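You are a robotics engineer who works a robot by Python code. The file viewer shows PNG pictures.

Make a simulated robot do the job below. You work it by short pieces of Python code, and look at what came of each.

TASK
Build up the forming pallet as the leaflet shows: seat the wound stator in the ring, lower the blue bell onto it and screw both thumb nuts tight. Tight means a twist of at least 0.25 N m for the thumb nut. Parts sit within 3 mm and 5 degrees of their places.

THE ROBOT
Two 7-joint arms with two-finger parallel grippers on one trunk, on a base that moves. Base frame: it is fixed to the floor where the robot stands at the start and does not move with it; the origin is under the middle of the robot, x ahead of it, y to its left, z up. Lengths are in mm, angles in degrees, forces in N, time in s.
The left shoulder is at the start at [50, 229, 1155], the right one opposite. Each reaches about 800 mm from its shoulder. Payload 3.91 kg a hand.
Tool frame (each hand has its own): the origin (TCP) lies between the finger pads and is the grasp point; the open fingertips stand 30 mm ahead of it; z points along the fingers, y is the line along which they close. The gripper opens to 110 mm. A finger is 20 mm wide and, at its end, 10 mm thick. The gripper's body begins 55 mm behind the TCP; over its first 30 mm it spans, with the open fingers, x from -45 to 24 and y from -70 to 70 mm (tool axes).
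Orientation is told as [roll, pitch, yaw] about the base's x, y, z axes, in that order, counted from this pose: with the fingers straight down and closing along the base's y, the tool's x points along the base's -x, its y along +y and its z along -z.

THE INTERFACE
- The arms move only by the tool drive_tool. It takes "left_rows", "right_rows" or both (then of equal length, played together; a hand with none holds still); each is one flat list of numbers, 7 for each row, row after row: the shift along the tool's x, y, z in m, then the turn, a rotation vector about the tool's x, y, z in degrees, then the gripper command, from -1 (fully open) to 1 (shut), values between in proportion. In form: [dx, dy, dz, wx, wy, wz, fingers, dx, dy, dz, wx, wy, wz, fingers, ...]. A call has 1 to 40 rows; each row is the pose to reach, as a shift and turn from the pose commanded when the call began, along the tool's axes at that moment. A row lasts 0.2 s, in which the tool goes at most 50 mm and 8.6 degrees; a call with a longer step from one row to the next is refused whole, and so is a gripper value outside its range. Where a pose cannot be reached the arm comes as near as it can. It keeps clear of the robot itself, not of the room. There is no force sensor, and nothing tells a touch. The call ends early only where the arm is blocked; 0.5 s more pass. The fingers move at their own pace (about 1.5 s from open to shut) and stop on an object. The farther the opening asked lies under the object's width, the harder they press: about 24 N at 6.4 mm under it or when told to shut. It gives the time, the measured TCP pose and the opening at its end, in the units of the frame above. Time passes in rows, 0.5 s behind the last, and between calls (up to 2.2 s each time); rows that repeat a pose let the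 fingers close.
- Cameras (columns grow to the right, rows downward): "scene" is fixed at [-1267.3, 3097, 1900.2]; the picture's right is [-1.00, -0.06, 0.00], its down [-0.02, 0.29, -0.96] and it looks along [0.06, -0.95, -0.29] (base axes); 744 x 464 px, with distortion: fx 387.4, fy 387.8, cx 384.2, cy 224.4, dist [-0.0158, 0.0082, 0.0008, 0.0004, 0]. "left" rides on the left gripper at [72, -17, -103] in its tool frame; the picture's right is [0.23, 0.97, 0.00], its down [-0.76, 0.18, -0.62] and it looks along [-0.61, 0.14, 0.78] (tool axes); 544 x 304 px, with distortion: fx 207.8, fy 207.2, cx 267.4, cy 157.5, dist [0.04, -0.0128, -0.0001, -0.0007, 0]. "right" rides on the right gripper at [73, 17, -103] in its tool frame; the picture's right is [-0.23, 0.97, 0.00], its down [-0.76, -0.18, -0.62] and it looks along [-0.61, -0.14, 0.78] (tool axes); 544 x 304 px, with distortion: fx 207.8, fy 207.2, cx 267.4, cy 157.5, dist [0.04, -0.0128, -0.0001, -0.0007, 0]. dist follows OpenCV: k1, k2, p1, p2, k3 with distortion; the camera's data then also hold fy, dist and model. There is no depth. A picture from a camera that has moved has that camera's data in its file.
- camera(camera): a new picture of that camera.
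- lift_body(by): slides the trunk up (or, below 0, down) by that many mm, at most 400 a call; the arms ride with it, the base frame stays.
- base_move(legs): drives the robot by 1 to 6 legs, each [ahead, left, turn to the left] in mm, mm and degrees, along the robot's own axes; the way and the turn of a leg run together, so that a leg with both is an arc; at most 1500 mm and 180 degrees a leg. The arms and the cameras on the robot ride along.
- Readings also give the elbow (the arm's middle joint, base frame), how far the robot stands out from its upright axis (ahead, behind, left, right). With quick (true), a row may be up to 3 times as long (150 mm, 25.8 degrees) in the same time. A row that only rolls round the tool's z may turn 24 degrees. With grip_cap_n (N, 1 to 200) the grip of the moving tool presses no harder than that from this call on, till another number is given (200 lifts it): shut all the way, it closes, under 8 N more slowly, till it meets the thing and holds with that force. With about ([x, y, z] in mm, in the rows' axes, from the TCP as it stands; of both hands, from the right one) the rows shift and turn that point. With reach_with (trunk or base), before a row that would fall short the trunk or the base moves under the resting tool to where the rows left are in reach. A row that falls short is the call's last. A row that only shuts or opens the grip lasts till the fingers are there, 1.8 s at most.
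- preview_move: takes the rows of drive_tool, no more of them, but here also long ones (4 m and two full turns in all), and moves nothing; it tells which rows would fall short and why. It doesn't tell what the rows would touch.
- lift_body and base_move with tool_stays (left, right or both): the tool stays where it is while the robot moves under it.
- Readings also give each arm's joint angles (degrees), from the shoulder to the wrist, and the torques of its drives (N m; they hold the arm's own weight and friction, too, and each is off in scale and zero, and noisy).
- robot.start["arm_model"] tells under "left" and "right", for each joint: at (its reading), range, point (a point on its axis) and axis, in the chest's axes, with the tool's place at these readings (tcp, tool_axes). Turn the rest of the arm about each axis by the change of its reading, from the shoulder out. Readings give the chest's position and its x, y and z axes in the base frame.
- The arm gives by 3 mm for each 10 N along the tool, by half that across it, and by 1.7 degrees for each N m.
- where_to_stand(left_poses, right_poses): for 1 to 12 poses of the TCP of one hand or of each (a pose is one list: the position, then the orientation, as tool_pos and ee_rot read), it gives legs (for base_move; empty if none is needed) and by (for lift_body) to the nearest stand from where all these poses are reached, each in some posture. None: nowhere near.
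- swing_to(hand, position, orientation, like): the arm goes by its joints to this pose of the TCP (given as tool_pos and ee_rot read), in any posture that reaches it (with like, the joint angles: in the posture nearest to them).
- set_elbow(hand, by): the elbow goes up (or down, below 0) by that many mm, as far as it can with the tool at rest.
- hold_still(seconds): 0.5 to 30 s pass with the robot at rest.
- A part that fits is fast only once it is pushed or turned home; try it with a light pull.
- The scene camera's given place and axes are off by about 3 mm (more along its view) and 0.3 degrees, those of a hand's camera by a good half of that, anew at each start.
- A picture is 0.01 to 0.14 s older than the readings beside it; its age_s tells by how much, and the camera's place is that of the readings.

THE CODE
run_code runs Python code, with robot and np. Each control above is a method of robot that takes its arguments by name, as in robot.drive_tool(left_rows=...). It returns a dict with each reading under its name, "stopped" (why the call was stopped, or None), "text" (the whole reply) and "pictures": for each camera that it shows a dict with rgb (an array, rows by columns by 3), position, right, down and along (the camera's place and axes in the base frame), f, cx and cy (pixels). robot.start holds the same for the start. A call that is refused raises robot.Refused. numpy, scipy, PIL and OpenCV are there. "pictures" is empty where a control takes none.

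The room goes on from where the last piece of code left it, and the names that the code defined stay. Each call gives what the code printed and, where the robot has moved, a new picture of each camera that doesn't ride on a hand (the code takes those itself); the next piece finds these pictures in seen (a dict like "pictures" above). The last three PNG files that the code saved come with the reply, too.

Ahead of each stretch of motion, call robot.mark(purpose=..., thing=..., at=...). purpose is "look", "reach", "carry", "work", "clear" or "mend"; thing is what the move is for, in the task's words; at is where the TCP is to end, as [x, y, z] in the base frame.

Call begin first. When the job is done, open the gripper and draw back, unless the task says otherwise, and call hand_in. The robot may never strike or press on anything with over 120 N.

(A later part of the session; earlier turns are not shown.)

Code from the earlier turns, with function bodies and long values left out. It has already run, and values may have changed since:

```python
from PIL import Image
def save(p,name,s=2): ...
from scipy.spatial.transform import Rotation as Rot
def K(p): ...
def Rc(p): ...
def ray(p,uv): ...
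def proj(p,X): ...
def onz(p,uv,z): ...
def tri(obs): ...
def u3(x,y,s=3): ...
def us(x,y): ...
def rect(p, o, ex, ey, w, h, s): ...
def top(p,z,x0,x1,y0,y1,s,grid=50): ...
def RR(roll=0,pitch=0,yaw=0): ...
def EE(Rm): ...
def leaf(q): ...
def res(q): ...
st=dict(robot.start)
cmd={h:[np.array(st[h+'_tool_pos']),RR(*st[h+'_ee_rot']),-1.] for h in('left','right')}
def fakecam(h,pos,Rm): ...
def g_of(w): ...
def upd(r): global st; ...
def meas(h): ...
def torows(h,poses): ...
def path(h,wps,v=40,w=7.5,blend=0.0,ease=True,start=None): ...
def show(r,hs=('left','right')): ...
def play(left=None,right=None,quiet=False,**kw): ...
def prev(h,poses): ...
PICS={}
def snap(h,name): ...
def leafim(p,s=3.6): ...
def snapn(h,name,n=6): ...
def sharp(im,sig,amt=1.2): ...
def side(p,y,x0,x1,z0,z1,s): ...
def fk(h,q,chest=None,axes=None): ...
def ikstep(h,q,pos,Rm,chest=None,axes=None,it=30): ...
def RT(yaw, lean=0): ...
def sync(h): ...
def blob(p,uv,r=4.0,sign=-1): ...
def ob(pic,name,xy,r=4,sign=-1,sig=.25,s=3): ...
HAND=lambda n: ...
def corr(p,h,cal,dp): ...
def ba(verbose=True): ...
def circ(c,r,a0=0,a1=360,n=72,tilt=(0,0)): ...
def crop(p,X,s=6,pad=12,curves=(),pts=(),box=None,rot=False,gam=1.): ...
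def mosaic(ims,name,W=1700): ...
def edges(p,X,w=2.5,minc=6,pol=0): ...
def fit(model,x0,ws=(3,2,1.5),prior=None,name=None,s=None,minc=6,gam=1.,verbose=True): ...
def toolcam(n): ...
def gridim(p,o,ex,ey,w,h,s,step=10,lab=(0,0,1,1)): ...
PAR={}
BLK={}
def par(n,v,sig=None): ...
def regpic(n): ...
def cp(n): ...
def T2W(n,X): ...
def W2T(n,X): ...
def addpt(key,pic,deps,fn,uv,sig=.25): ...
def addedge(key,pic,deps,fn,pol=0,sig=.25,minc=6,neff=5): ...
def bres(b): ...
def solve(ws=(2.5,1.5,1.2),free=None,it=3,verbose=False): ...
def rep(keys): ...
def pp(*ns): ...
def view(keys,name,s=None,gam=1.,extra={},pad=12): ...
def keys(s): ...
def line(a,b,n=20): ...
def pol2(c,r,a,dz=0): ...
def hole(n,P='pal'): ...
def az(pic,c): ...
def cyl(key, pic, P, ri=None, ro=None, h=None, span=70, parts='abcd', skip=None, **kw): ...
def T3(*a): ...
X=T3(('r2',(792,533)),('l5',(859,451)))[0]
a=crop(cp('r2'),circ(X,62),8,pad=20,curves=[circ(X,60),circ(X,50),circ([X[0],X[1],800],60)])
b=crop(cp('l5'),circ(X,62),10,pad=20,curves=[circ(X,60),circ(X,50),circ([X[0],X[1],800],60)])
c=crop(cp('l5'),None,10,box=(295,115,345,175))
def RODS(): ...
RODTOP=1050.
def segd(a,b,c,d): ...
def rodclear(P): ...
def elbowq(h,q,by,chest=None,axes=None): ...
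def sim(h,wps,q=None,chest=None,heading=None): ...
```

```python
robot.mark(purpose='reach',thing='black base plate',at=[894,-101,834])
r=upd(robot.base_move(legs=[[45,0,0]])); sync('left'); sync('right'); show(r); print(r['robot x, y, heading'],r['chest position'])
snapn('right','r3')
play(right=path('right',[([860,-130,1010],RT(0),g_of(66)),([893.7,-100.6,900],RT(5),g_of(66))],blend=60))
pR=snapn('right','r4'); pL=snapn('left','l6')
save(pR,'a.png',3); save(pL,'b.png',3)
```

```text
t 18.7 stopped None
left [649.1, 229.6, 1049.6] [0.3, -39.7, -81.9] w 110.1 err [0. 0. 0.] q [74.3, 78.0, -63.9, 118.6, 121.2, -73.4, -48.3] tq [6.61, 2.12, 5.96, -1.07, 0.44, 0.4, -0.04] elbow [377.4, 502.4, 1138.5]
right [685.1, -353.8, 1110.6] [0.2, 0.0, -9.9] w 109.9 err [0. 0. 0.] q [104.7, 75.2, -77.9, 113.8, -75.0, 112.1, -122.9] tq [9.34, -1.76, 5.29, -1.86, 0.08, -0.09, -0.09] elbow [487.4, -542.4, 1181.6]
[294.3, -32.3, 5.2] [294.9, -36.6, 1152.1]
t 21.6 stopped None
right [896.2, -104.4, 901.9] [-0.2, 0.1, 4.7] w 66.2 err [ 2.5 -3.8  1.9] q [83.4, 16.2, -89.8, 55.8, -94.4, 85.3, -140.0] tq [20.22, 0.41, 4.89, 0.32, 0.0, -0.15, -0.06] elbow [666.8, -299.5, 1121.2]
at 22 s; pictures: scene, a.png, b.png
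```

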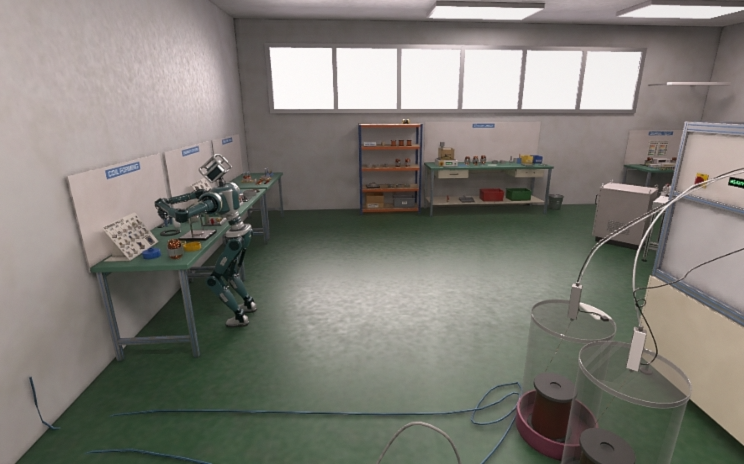

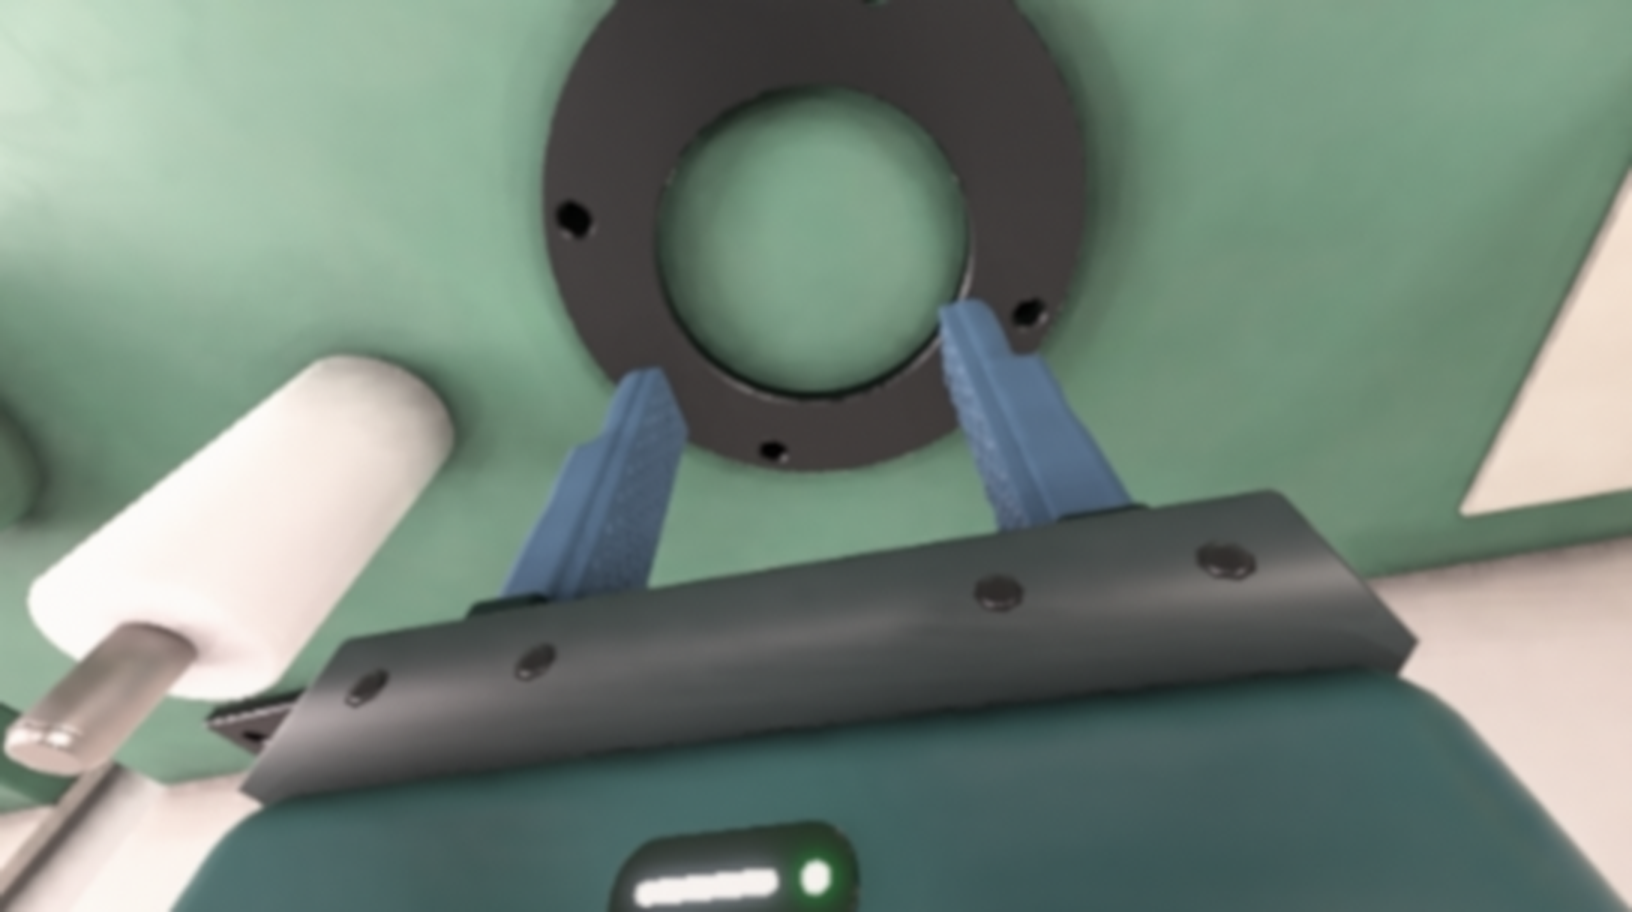

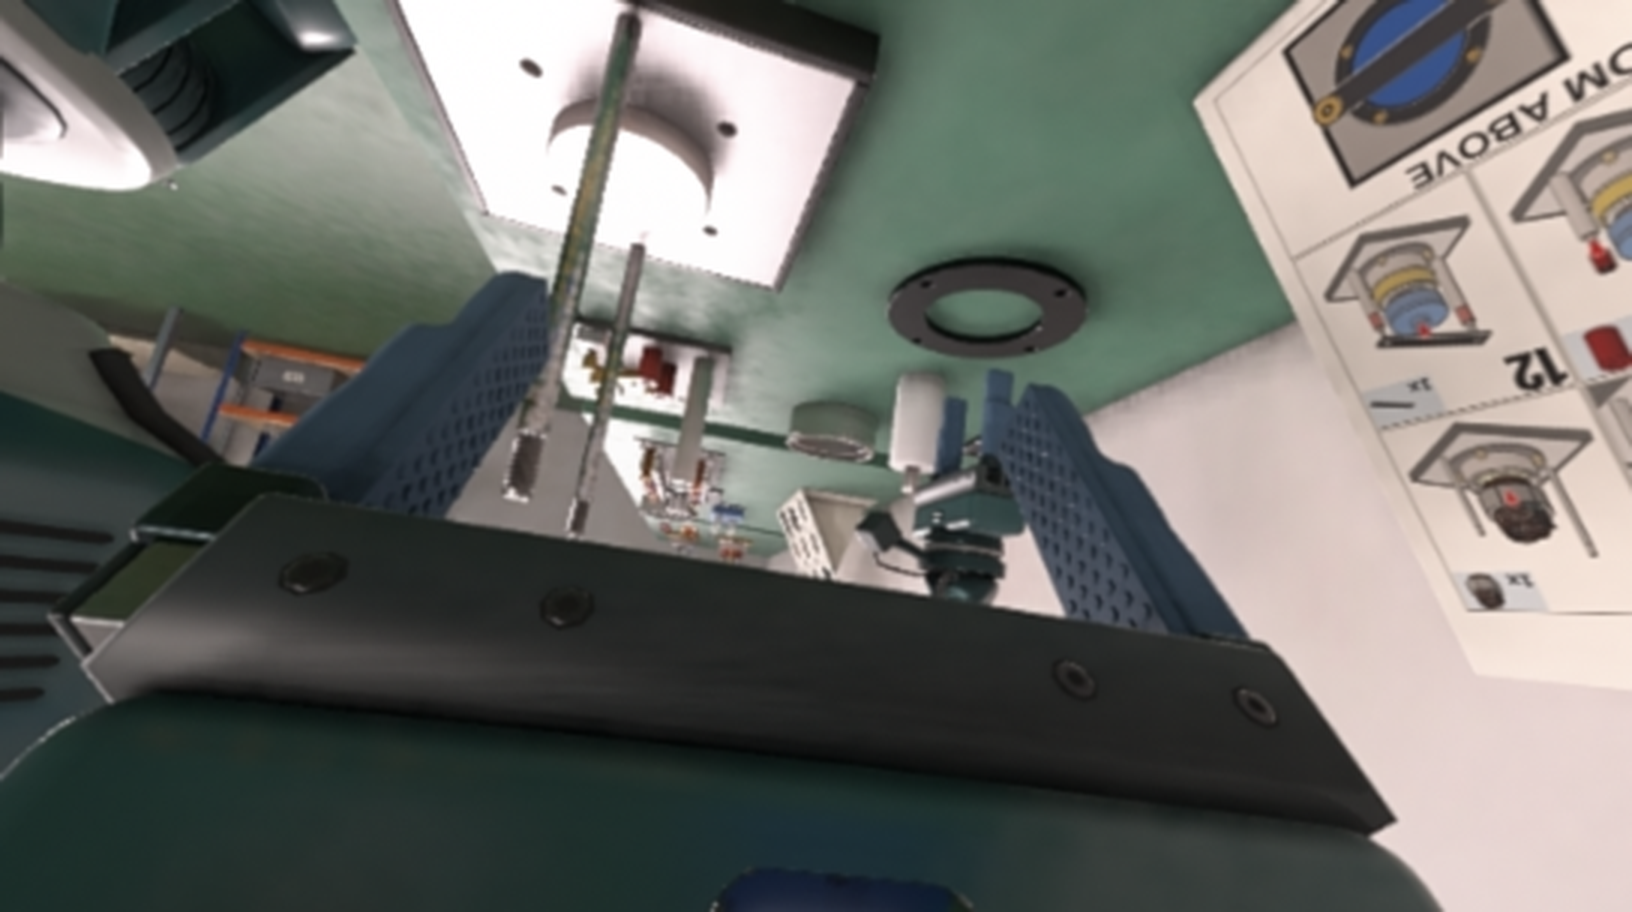

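```python
for n,xy in dict(hNL=(531,68),hFL=(727,129),hNR=(559,189),hFR=(710,230)).items():
    addpt('pal_%s_l6'%n,'l6',['pal'],lambda n=n:hole(n),blob(PICS['l6'],u3(*xy),4.5),.2)
cyl('plate','l6','plate',3,4,5)
for n,xy in dict(nut1=(619,172),nut2=(596,260)).items(): pass
par('plyaw',[70.4])
def arc(c,r,a0,a1,n=30,dz=0): return circ(np.array(c[:3])+[0,0,dz],r,a0,a1,n)
P=lambda:PAR['plate']
addedge('plate_o1_r4','r4',['plate'],lambda:arc(P(),P()[4],75,135)); addedge('plate_o2_r4','r4',['plate'],lambda:arc(P(),P()[4],235,300)); addedge('plate_o3_r4','r4',['plate'],lambda:arc(P(),P()[4],-30,25))
addedge('plate_b_r4','r4',['plate'],lambda:arc(P(),P()[3],130,230)); addedge('plate_d_r4','r4',['plate'],lambda:arc(P(),P()[3],-60,45,dz=-P()[5]))
solve(ws=(4,2,1.5)); pp('left','right','pal','plate','dp_r4','dp_l6'); print(cp('r4')['tcp'])
for xy in[(574,218),(1029,312),(772,451)]:
    X=onz(cp('r4'),blob(PICS['r4'],u3(*xy),8),P()[2]); d=X-P()[:3]; print(np.hypot(*d[:2]).round(1),np.degrees(np.arctan2(d[1],d[0])).round(2))
view([k for k in keys('plate') if 'r4' in k],'a.png',7,gam=.6,extra={'r4':[np.vstack([circ(pol2(P(),73.7,70.4+90*k),4.5,n=16) for k in range(4)])]})
print(robot.camera(camera='right')['text'],{k:v for k,v in robot.camera(camera='right').items() if k!='pictures'})
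mosaic([crop(cp('l6'),None,12,box=(275,110,360,210),rot=True,gam=.7)],'b.png')
```

```text
left [-0.33  2.33  2.76 -0.16 -0.09 -0.16] +- [0.42 0.16 0.49 0.04 0.07 0.05]
right [ 1.08  0.12 -1.43  0.14  0.03 -0.  ] +- [0.41 0.17 0.51 0.05 0.07 0.05]
pal [589.75 -26.38 822.64   4.93  73.73] +- [0.38 0.42 0.62 0.09 0.12]
plate [ 894.92 -101.09  807.85   50.18   84.04    7.93] +- [0.54 0.41 0.65 0.13 0.17 0.24]
dp_r4 [-0.32  0.08 -0.33 -0.02  0.01  0.  ] +- [0.39 0.37 0.39 0.1  0.1  0.11]
dp_l6 [ 0.12 -0.06  0.1  -0.03 -0.01  0.02] +- [0.38 0.39 0.39 0.07 0.07 0.07]
[ 896.56413214 -103.55187921  902.60472476]
74.7 -110.0
73.8 70.01
74.4 -20.34
taken {'stopped': None, 'text': 'taken', 'taken': ''}
at 22 s; pictures: a.png, b.png
```

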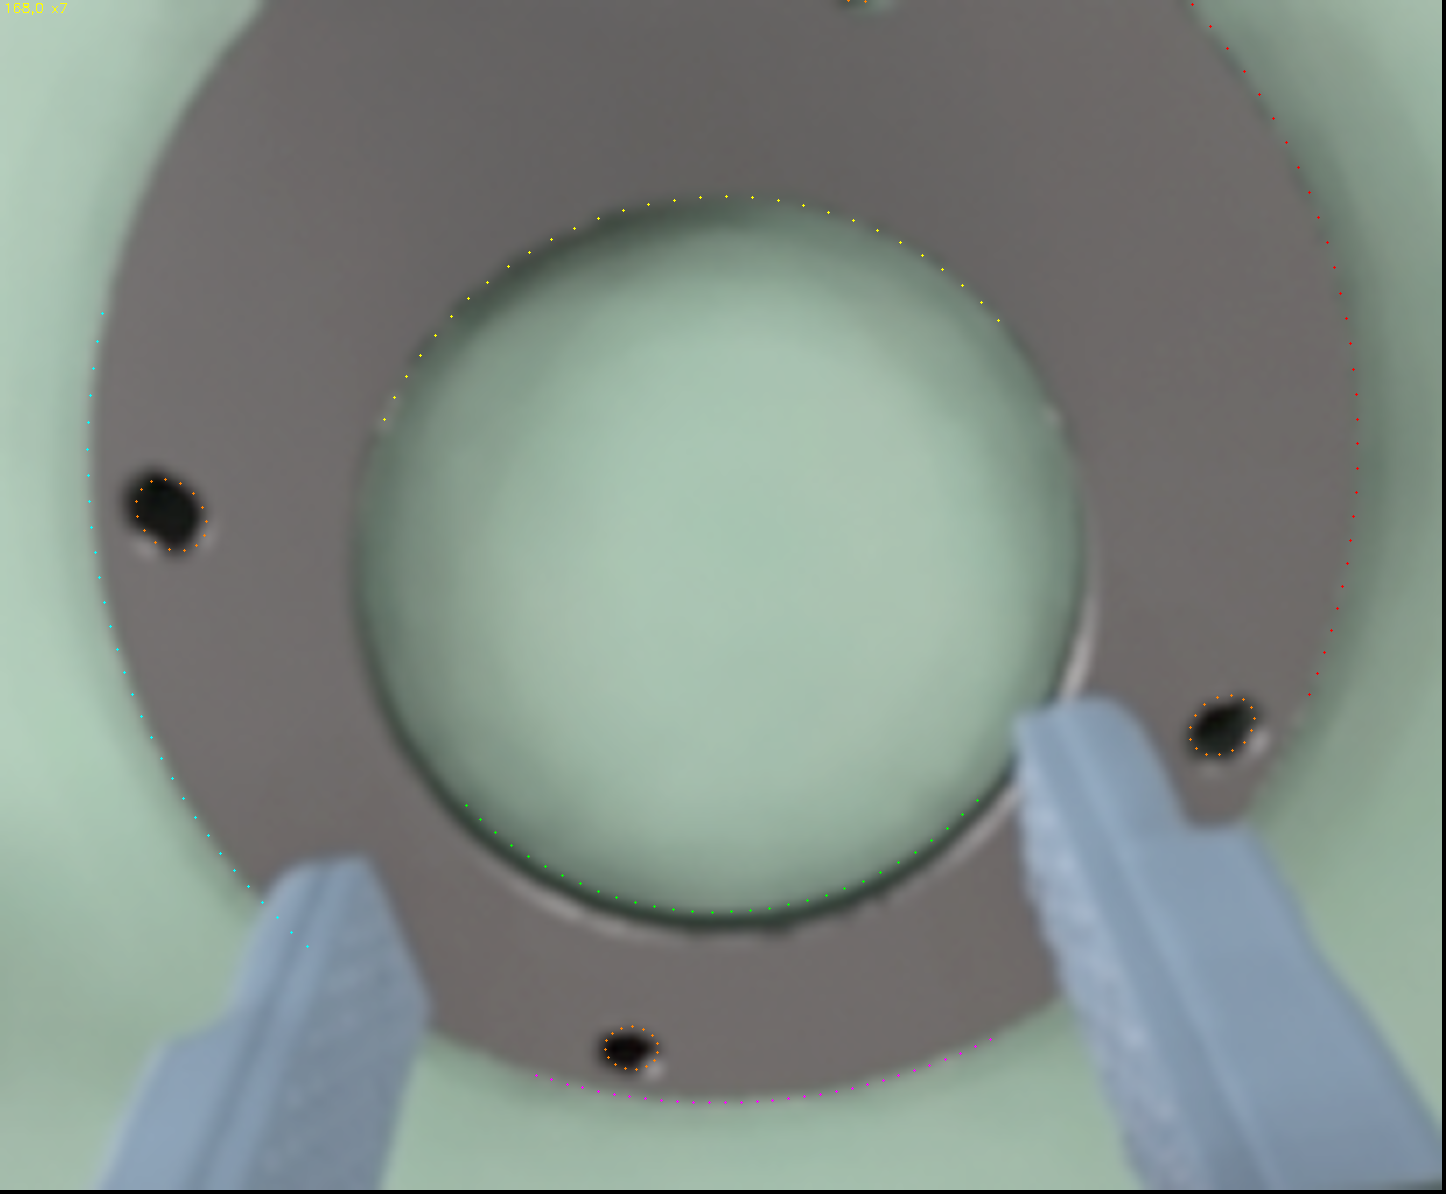

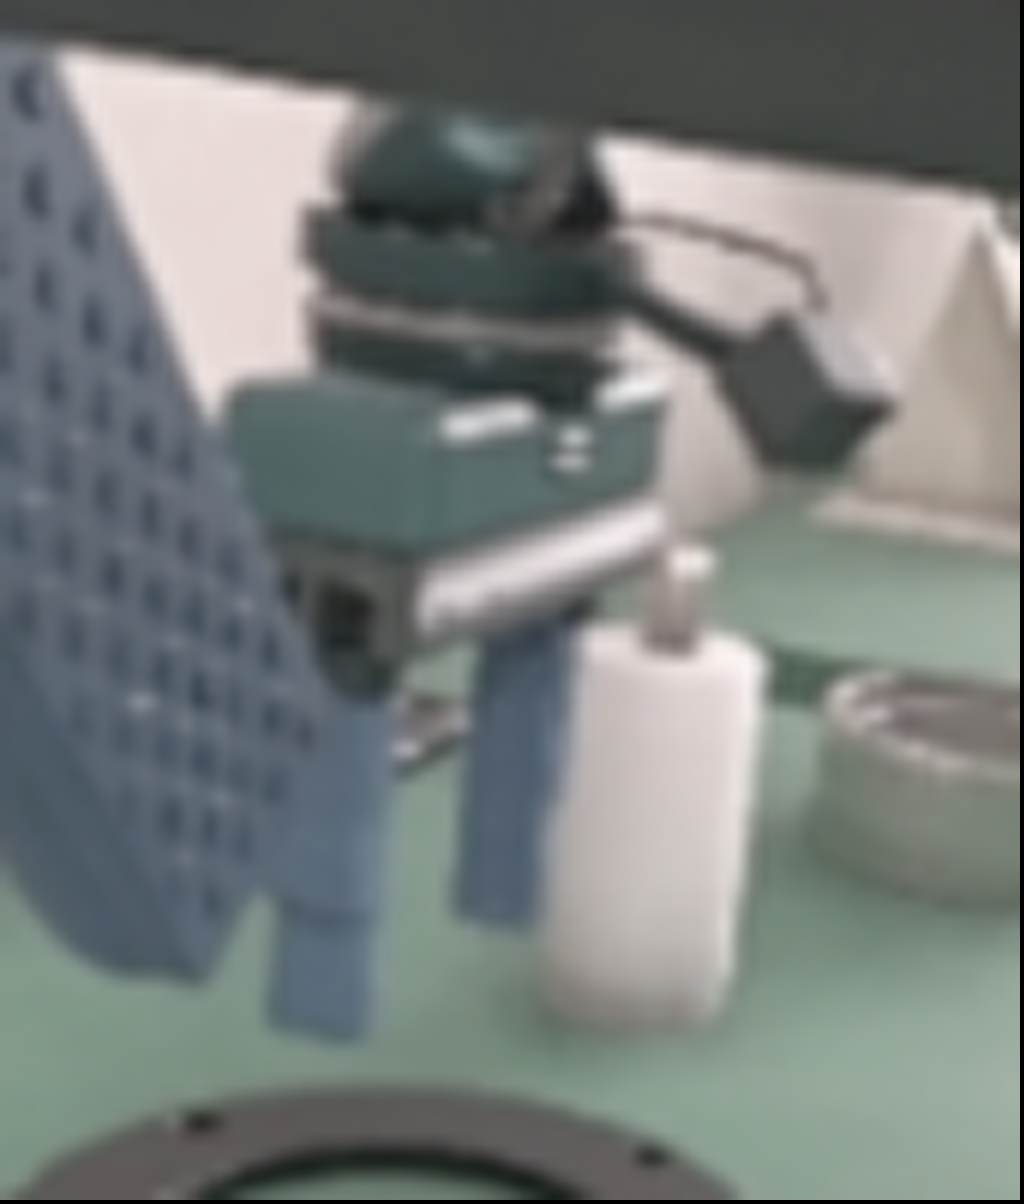

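```python
def setcur(n):
    q=cp(n); h=HAND(n); cmd[h][0]=q['tcp'].copy(); cmd[h][1]=q['Rt'].copy()
setcur('r4')
tg=np.array([*P()[:2],P()[2]-5+30])
play(right=path('right',[([tg[0],tg[1],tg[2]+20],RT(5),g_of(70)),(tg,RT(5),g_of(70))],v=22))
snapn('right','r5')
addedge('plate_o1_r5','r5',['plate'],lambda:arc(P(),P()[4],20,55)); addedge('plate_o2_r5','r5',['plate'],lambda:arc(P(),P()[4],-55,-20))
addedge('plate_o3_r5','r5',['plate'],lambda:arc(P(),P()[4],115,140)); addedge('plate_o4_r5','r5',['plate'],lambda:arc(P(),P()[4],228,255))
addedge('plate_b_r5','r5',['plate'],lambda:arc(P(),P()[3],130,240)); addedge('plate_d_r5','r5',['plate'],lambda:arc(P(),P()[3],-50,55,dz=-P()[5]))
solve(ws=(4,2,1.5)); pp('right','plate','dp_r5'); print(cp('r5')['tcp'],W2T('r5',P()[:3]))
view([k for k in keys('plate') if 'r5' in k],'a.png',5,gam=.6)
```

```text
t 23.2 stopped None
right [895.2, -99.9, 829.7] [0.3, -0.3, 5.0] w 70.1 err [ 0.3  1.2 -3.1] q [76.9, 13.5, -91.6, 50.3, -96.9, 77.8, -142.1] tq [20.03, 0.34, 4.33, 0.68, 0.09, -0.02, -0.06] elbow [664.5, -286.4, 1088.0]
right [ 1.31  0.26 -1.51  0.18 -0.01  0.03] +- [0.4  0.17 0.5  0.05 0.07 0.05]
plate [ 895.8  -101.41  807.44   50.18   84.25    7.83] +- [0.46 0.31 0.59 0.11 0.16 0.2 ]
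dp_r5 [-0.88  0.26  0.06 -0.01  0.01 -0.  ] +- [0.31 0.3  0.3  0.1  0.09 0.11]
[ 896.80105702 -100.18974177  830.73868756] [[ 1.16859347 -1.19993069 23.29090114]]
at 23 s; pictures: scene, a.png
```

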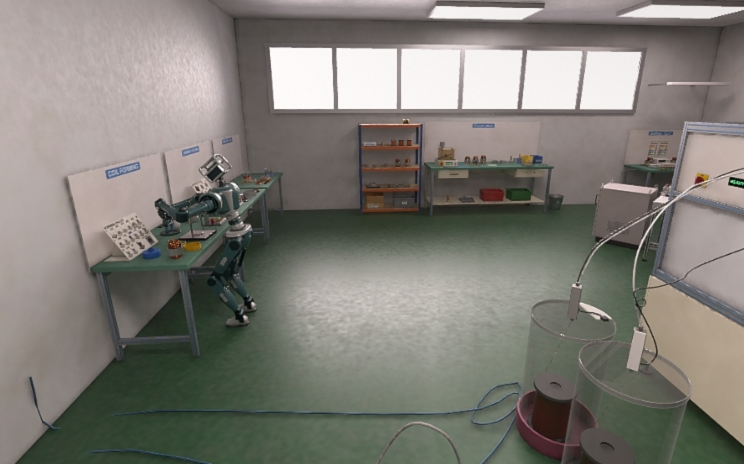

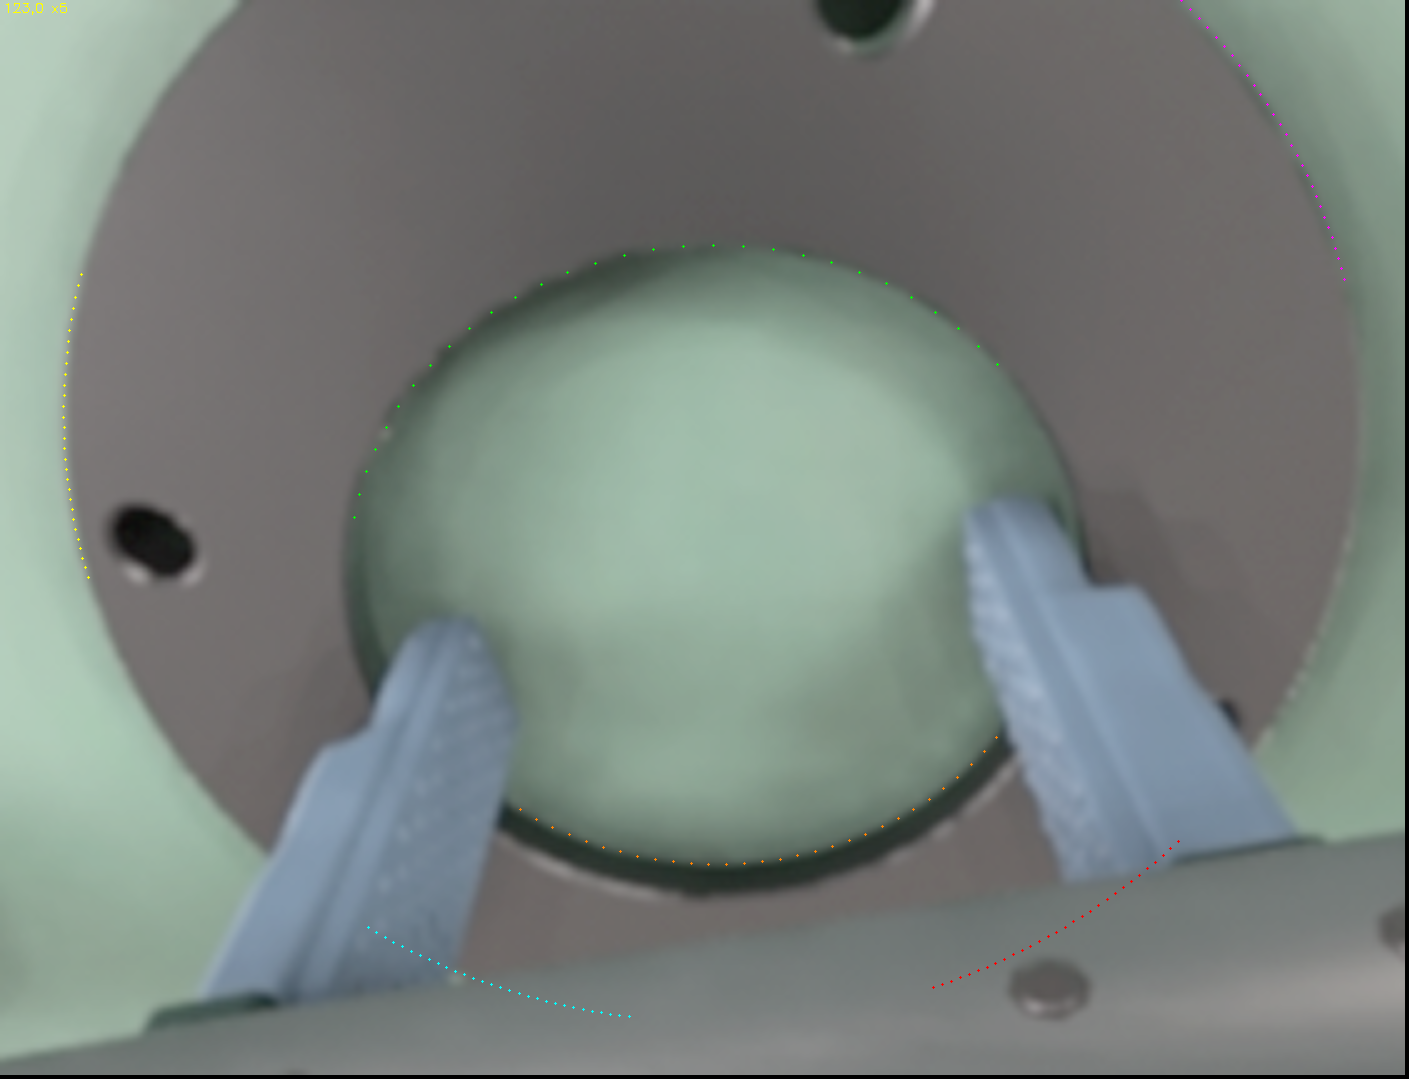

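```python
for k in('plate_o1_r5','plate_o2_r5'): del BLK[k]
solve(ws=(1.5,)); pp('right','plate','dp_r5'); print(W2T('r5',P()[:3]))
setcur('r5'); c=cmd['right']
tg=np.array([*P()[:2],P()[2]-5+30])
play(right=[(tg,RT(5),g_of(70)),(tg,RT(5),g_of(74)),(tg,RT(5),g_of(100))],quiet=True); show(st,['right'])
robot.mark(purpose='carry',thing='black base plate',at=[590,-26,866])
play(right=path('right',[(tg+[0,0,40],None,None)],v=16))
snapn('right','r6'); snapn('left','l7')
print(cp('r6')['tcp'])
mosaic([crop(cp('r6'),None,3,box=(0,0,544,220),gam=.6),crop(cp('l7'),None,8,box=(275,70,385,180),rot=True,gam=.7)],'a.png')
```

```text
right [ 1.32  0.28 -1.5   0.19 -0.01  0.03] +- [0.4  0.17 0.5  0.05 0.07 0.05]
plate [ 895.83 -101.42  807.44   50.18   84.25    7.83] +- [0.46 0.31 0.59 0.11 0.16 0.22]
dp_r5 [-0.87  0.27  0.05 -0.05  0.01 -0.  ] +- [0.31 0.3  0.31 0.1  0.1  0.11]
[[ 1.15847919 -1.2111804  23.27943953]]
t 28.9 stopped None
right [894.4, -102.0, 832.6] [0.3, -0.4, 5.1] w 77.8 err [-1.4 -0.6  0.2] q [77.0, 14.2, -91.6, 51.7, -96.9, 78.0, -141.7] tq [19.96, 0.16, 4.38, 0.17, -0.11, -0.03, -0.18] elbow [662.6, -291.9, 1081.6]
t 30.2 stopped None
right [892.9, -103.0, 867.3] [0.2, -0.2, 5.1] w 77.8 err [-2.9 -1.6 -5.1] q [80.3, 15.9, -90.7, 55.3, -95.7, 81.7, -140.3] tq [26.64, -0.62, 7.55, 0.29, 0.13, -0.14, -0.12] elbow [669.2, -297.2, 1104.4]
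[ 894.4339549  -102.95116492  867.85974449]
at 32 s; pictures: scene, a.png
```

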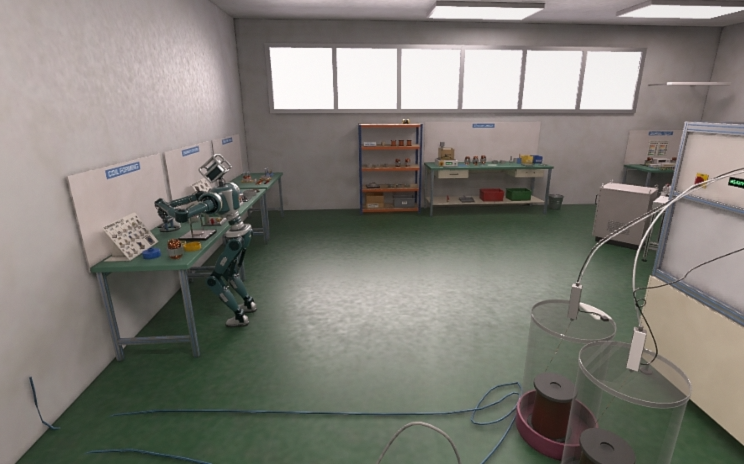

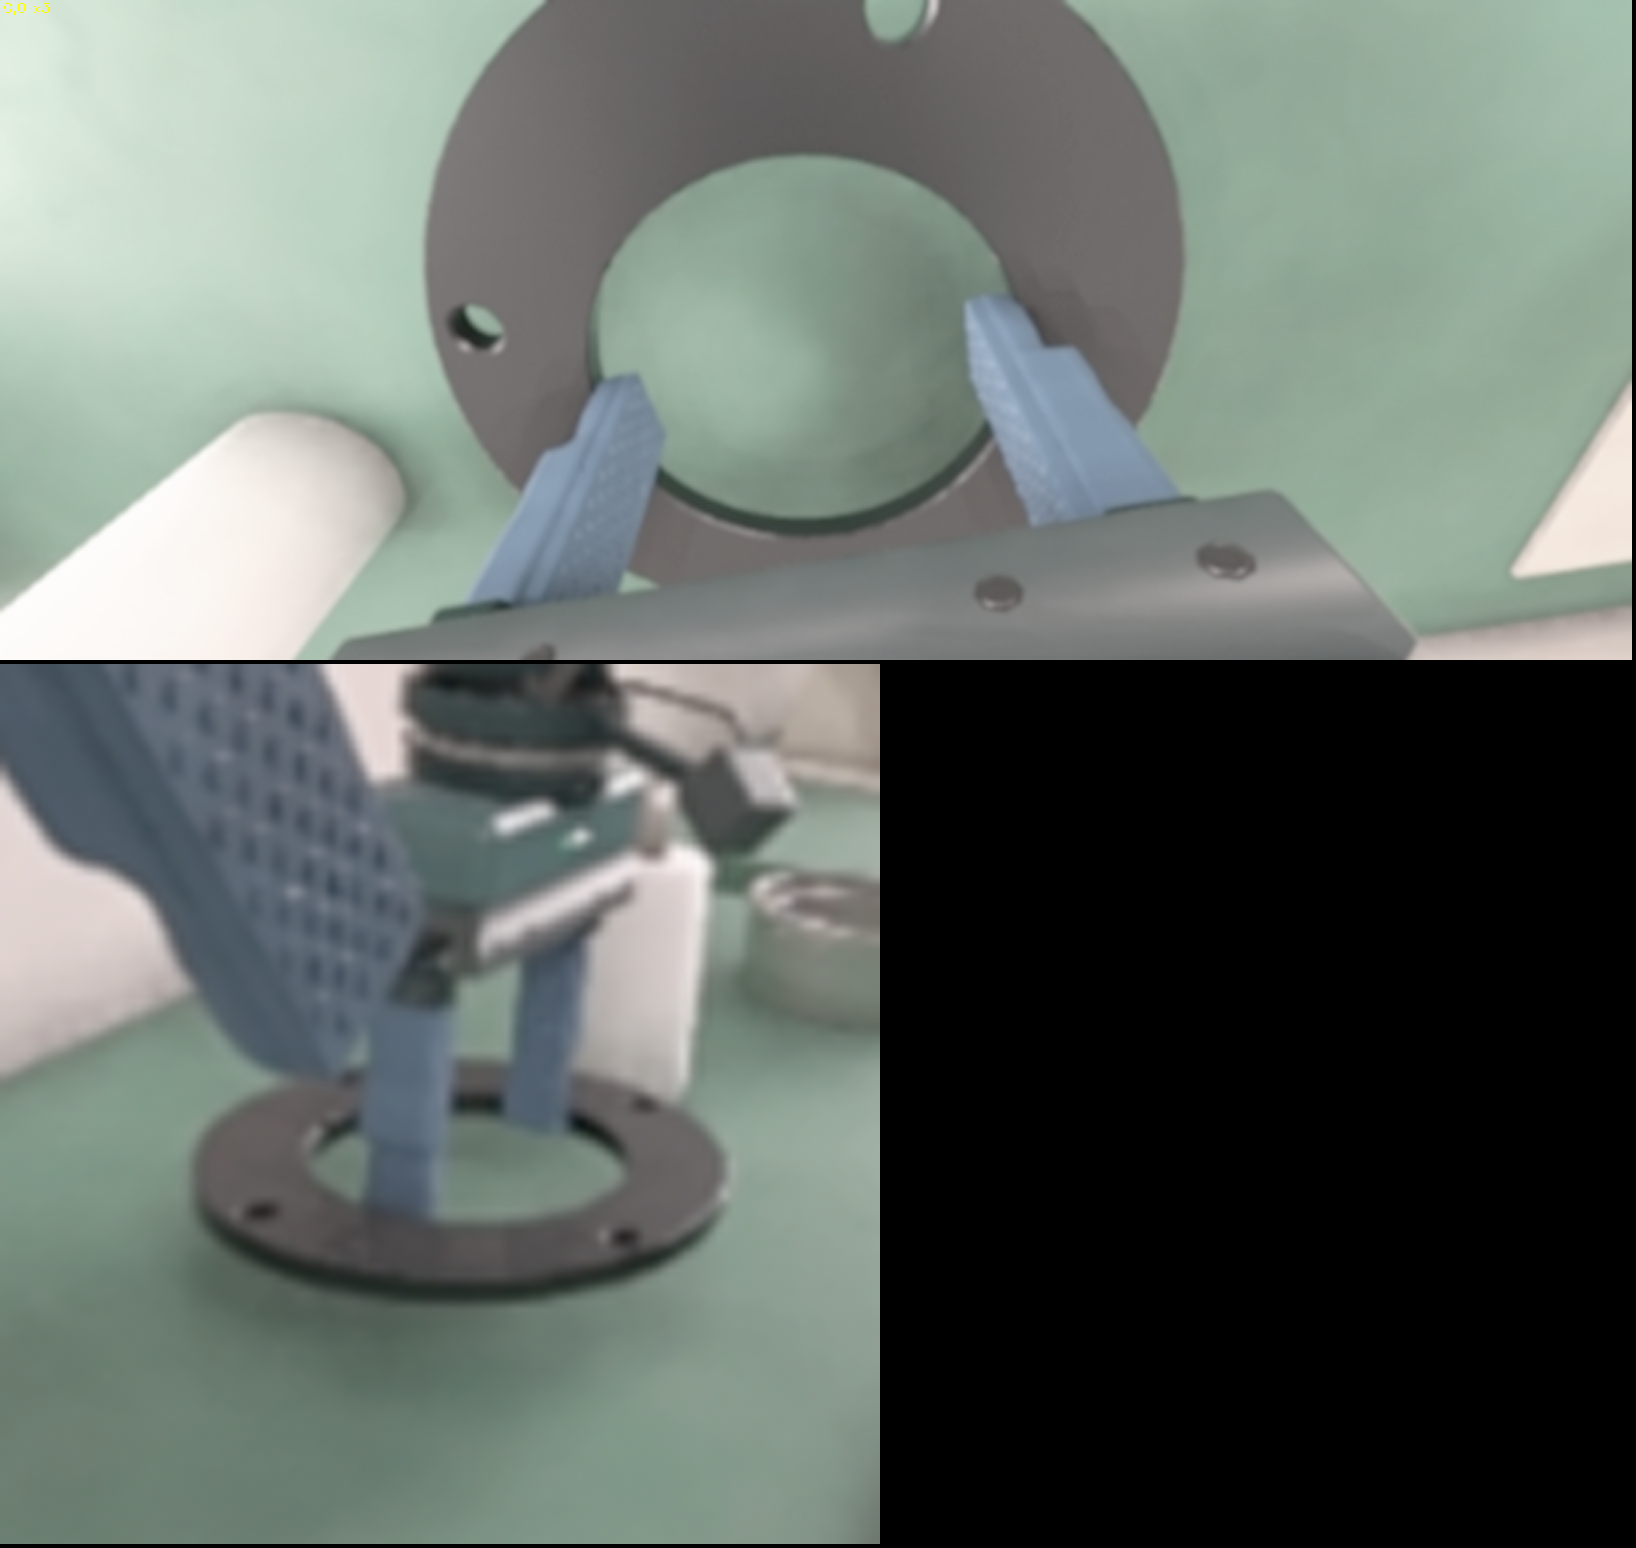

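```python
def tcirc(v,r,a0,a1,n=30,dz=0):
    # v: x,y,z (tool frame), tilt x, tilt y (deg); dz along the part's axis (tool z direction)
    t=np.radians(np.linspace(a0,a1,n)); Q=Rot.from_rotvec(np.radians([v[3],v[4],0])).as_matrix()
    return np.array(v[:3])+np.c_[r*np.cos(t),r*np.sin(t),0*t+dz]@Q.T
def heldplate(pic):
    par('hp',[0,0,25,0,0],[1,1,3,1.5,1.5]); H=lambda:PAR['hp']
    for k in keys('hp_'): del BLK[k]
    for tag,r,a0,a1,dz in[('o1',84.25,40,105,0),('o2',84.25,-125,-60,0),('b',50.18,-60,60,0),('d',50.18,130,230,7.85)]:
        addedge('hp_%s_%s'%(tag,pic),pic,['hp'],lambda r=r,a0=a0,a1=a1,dz=dz:T2W(pic,tcirc(H(),r,a0,a1,dz=dz)))
    solve(ws=(4,2,1.5),free=['hp']); pp('hp'); rep(keys('hp_'))
heldplate('r6')
hw=onz(cp('r6'),u3(476,327),T2W('r6',PAR['hp'][:3])[0,2]); d=W2T('r6',hw)[0]-PAR['hp'][:3]; print(np.degrees(np.arctan2(d[1],d[0])),np.hypot(d[0],d[1]))
view(keys('hp_'),'a.png',5,gam=.6,extra={'r6':[T2W('r6',np.vstack([circ(pol2(PAR['hp'],73.8,115+90*k),5,n=16) for k in range(4)]))]})
pcx,pcy=PAR['pal'][:2]
wps=[([880,-100,1000],RT(3),None),([770,-65,1125],RT(-4),None),([pcx,pcy,1125],RT(-15.07),None)]
q=sim('right',wps+[90,([pcx,pcy,866],RT(-15.07))])
```

```text
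hp [-0.97 -0.14 25.65  0.34  0.11] +- [0.07 0.1  0.09 0.15 0.15]
hp_o1_r6 n27 0.01/0.15; hp_o2_r6 n18 -0.00/0.11; hp_b_r6 n28 0.06/0.10; hp_d_r6 n30 0.01/0.06
-65.17697569855754 74.70153585672321
[ 880 -100 1000] [0. 0. 3.] q [  92.   19.  -86.   63.  -90.   95. -133.] err 0 0 elbow [ 671. -315. 1166.] rods [342 192]
[ 770  -65 1125] [ 0.  0. -4.] q [ 103.   22.  -79.   85.  -79.  107. -105.] err 0 0 elbow [ 660. -330. 1225.] rods [349 228]
[ 590.  -26. 1125.] [  0.   0. -15.] q [108.  18. -75. 115. -66. 101. -58.] err 0 0 elbow [ 656. -312. 1250.] rods [283 238]
 elbow 90 [129.  20. -95. 115. -53.  83. -69.]
[590. -26. 866.] [  0.   0. -15.] q [ 106.    8. -124.  120.  -92.   55.  -52.] err 0 0 elbow [ 668. -261. 1227.] rods [99 64]
at 32 s; pictures: a.png
```

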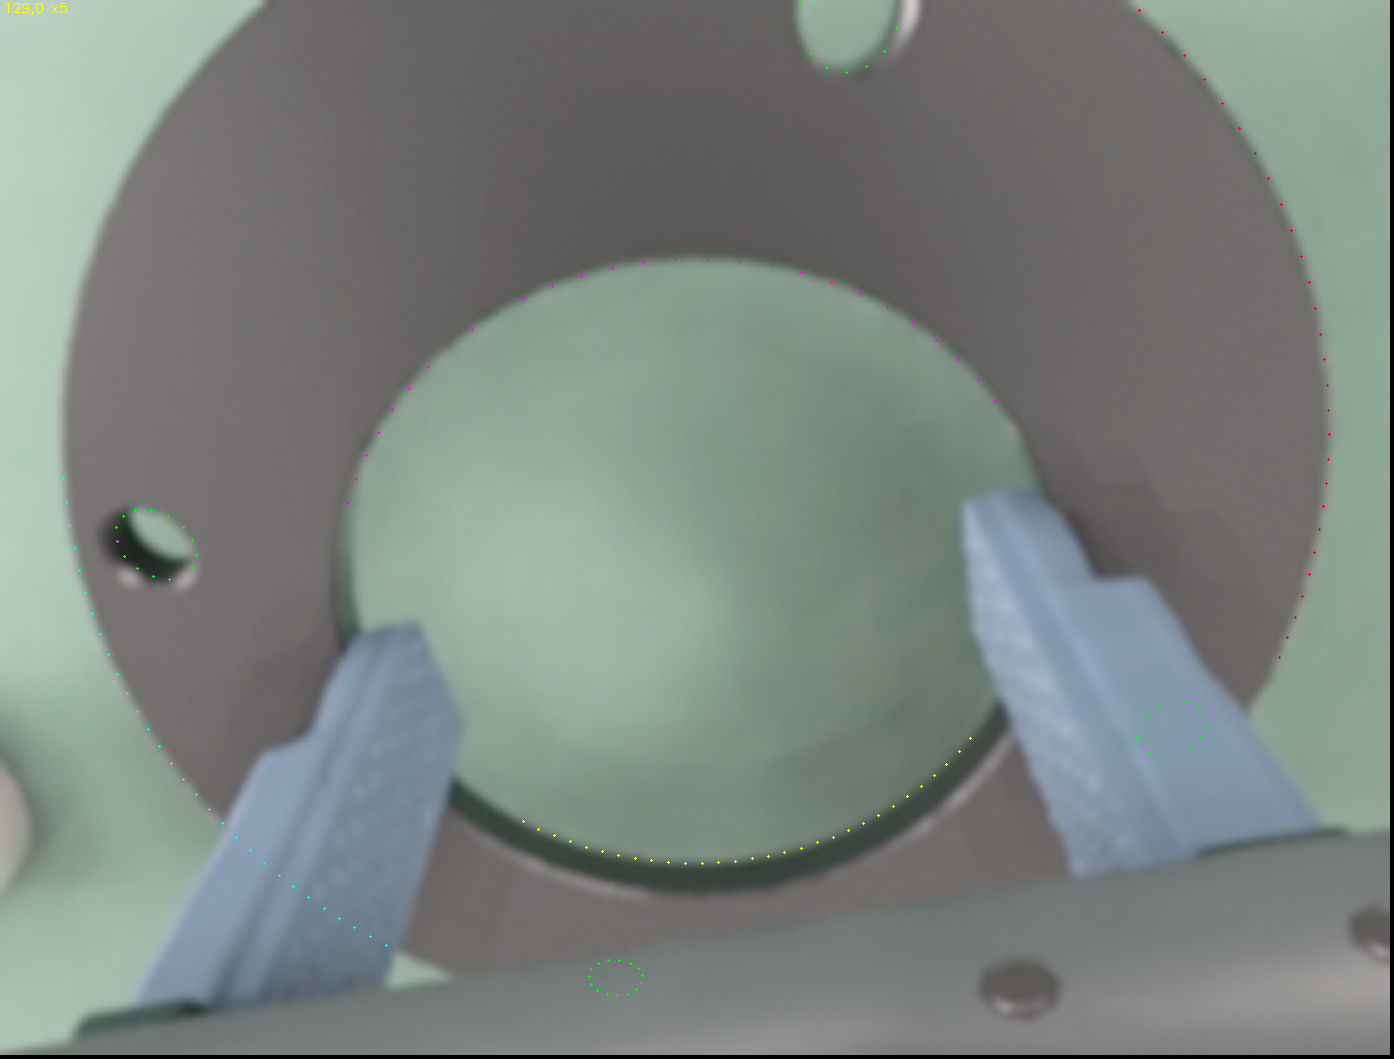

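```python
setcur('r6')
play(right=path('right',wps,v=35,blend=70))
r=upd(robot.set_elbow(hand='right',by=95)); show(r,['right'])
snapn('right','r7'); heldplate('r7'); print(cp('r7')['tcp'],EE(cp('r7')['Rt']))
save(PICS['r7'],'a.png',3)
```

```text
t 37.4 stopped None
right [586.9, -24.8, 1124.0] [-0.1, -0.4, -15.3] w 77.8 err [-3.1  1.6 -1. ] q [116.4, 19.3, -82.7, 115.0, -60.8, 93.7, -61.5] tq [14.88, 1.65, 8.01, -6.23, 0.08, -0.04, -0.11] elbow [637.1, -317.0, 1286.3]
t 38.7 stopped None
right [586.1, -23.9, 1123.7] [-0.2, -0.2, -15.1] w 77.8 err [-3.9  2.5 -1.3] q [141.3, 17.2, -106.8, 114.8, -43.9, 74.1, -76.7] tq [12.9, 2.94, 5.89, -8.74, 0.09, -0.03, -0.1] elbow [564.8, -316.7, 1383.6]
hp [-0.79 -0.16 25.56  0.39 -0.  ] +- [0.07 0.1  0.1  0.15 0.15]
hp_o1_r7 n27 0.01/0.12; hp_o2_r7 n15 0.09/0.22; hp_b_r7 n27 0.01/0.12; hp_d_r7 n30 -0.12/0.12
[ 589.17568757  -24.61267442 1126.04758791] [ -0.24123968  -0.13719825 -15.10009175]
at 40 s; pictures: scene, a.png
```

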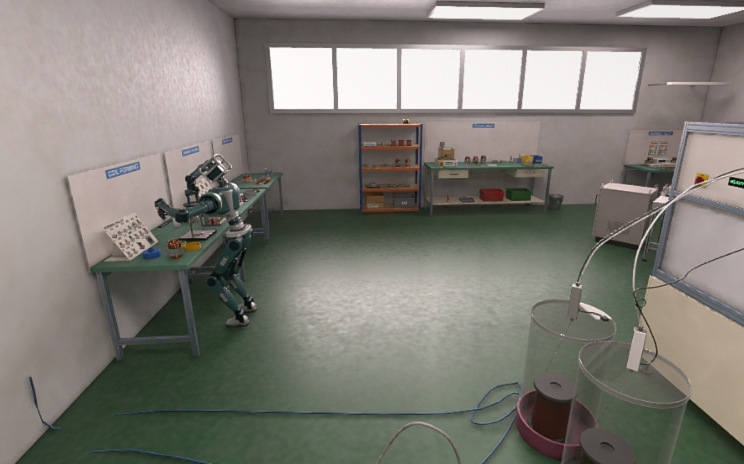

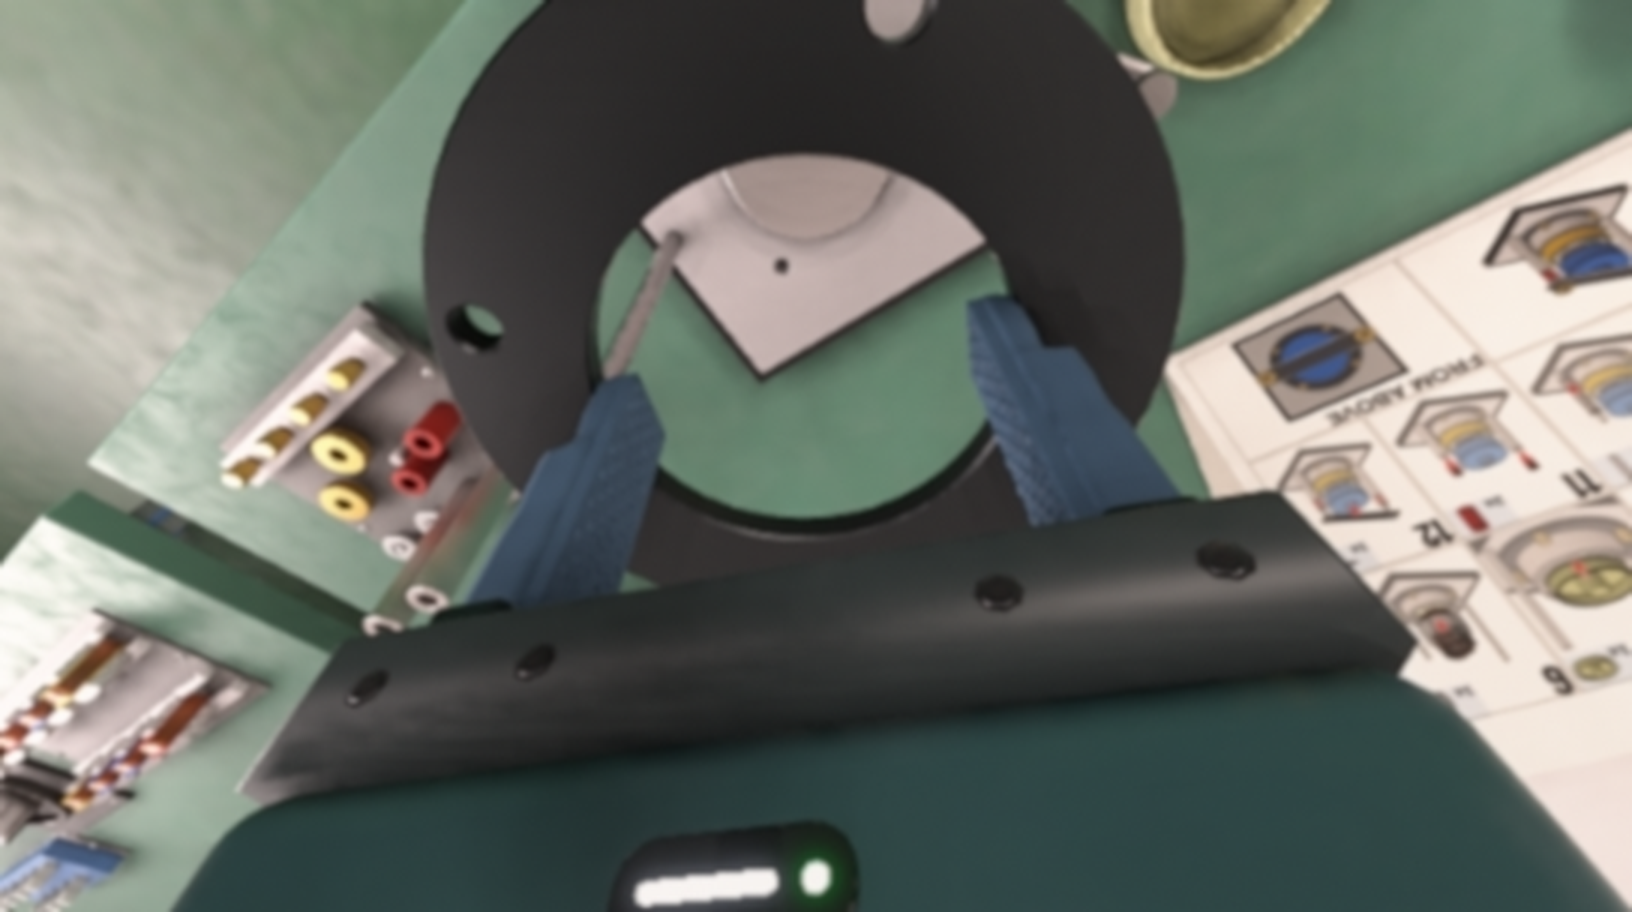

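```python
def snapn(h,name,n=6,verbose=False):
    ps=[]
    for i in range(40):
        q=robot.camera(camera=h)['pictures'][h]
        if verbose: print(q['position'],end=' ')
        if ps and np.abs(q['position']-ps[-1]['position']).max()>1e-6: ps=[]
        ps.append(q)
        if len(ps)>n: break
    ps=ps[-n:]
    p=dict(ps[-1]); a=np.array([q['rgb'] for q in ps],float)
    p['rgb']=np.clip(a.mean(0)+.5,0,255).astype(np.uint8); p['st']=st; PICS[name]=p
    if 'dp_'+name in PAR: del PAR['dp_'+name]
    return p
snapn('right','r7b',verbose=True); print(PICS['r7']['position'])
q=sim('right',[([pcx,pcy,866],RT(-15.07))])
setcur('r7')
play(right=path('right',[([pcx-.8,pcy,893],RT(-15.07),None)],v=30))
snapn('right','r8',verbose=True); snapn('left','l8',verbose=True)
heldplate('r8'); print(cp('r8')['tcp'],EE(cp('r8')['Rt']))
save(PICS['r8'],'a.png',3); save(PICS['l8'],'b.png',3)
```

```text
[ 523.    11.4 1228.8] [ 523.    11.4 1228.8] [ 523.    11.4 1228.8] [ 523.    11.4 1228.8] [ 523.    11.4 1228.8] [ 523.    11.4 1228.8] [ 523.    11.4 1228.8] [ 523.    11.3 1228.8]
[590. -26. 866.] [  0.   0. -15.] q [ 120.   -3. -135.  120.  -80.   37.  -55.] err 0 0 elbow [ 635. -205. 1294.] rods [99 82]
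t 44.9 stopped None
right [589.0, -24.9, 891.4] [0.4, -0.1, -15.2] w 77.8 err [-0.2  1.5 -1.6] q [122.5, -0.6, -132.2, 122.0, -76.5, 39.5, -56.3] tq [15.22, 2.73, 5.32, -3.03, 0.17, -0.02, -0.12] elbow [633.2, -215.7, 1308.1]
[523.5  10.3 994.5] [523.5  10.3 994.6] [523.5  10.3 994.7] [523.5  10.3 994.8] [523.5  10.3 994.8] [523.5  10.3 994.8] [523.5  10.3 994.8] [523.5  10.3 994.8] [523.5  10.3 994.8] [523.5  10.3 994.8] [ 614.7  346.4 1081.9] [ 614.7  346.4 1081.9] [ 614.7  346.4 1081.9] [ 614.7  346.4 1081.9] [ 614.7  346.4 1081.9] [ 614.7  346.4 1081.9] [ 614.7  346.4 1081.9] hp [-9.500e-01 -1.100e-01  2.558e+01  4.100e-01  1.000e-02] +- [0.07 0.1  0.1  0.15 0.15]
hp_o1_r8 n27 0.00/0.13; hp_o2_r8 n18 0.08/0.09; hp_b_r8 n25 0.01/0.25; hp_d_r8 n30 0.00/0.11
[589.66031807 -24.47844934 891.64830697] [  0.36202263   0.03638384 -15.09506582]
at 47 s; pictures: scene, a.png, b.png
```

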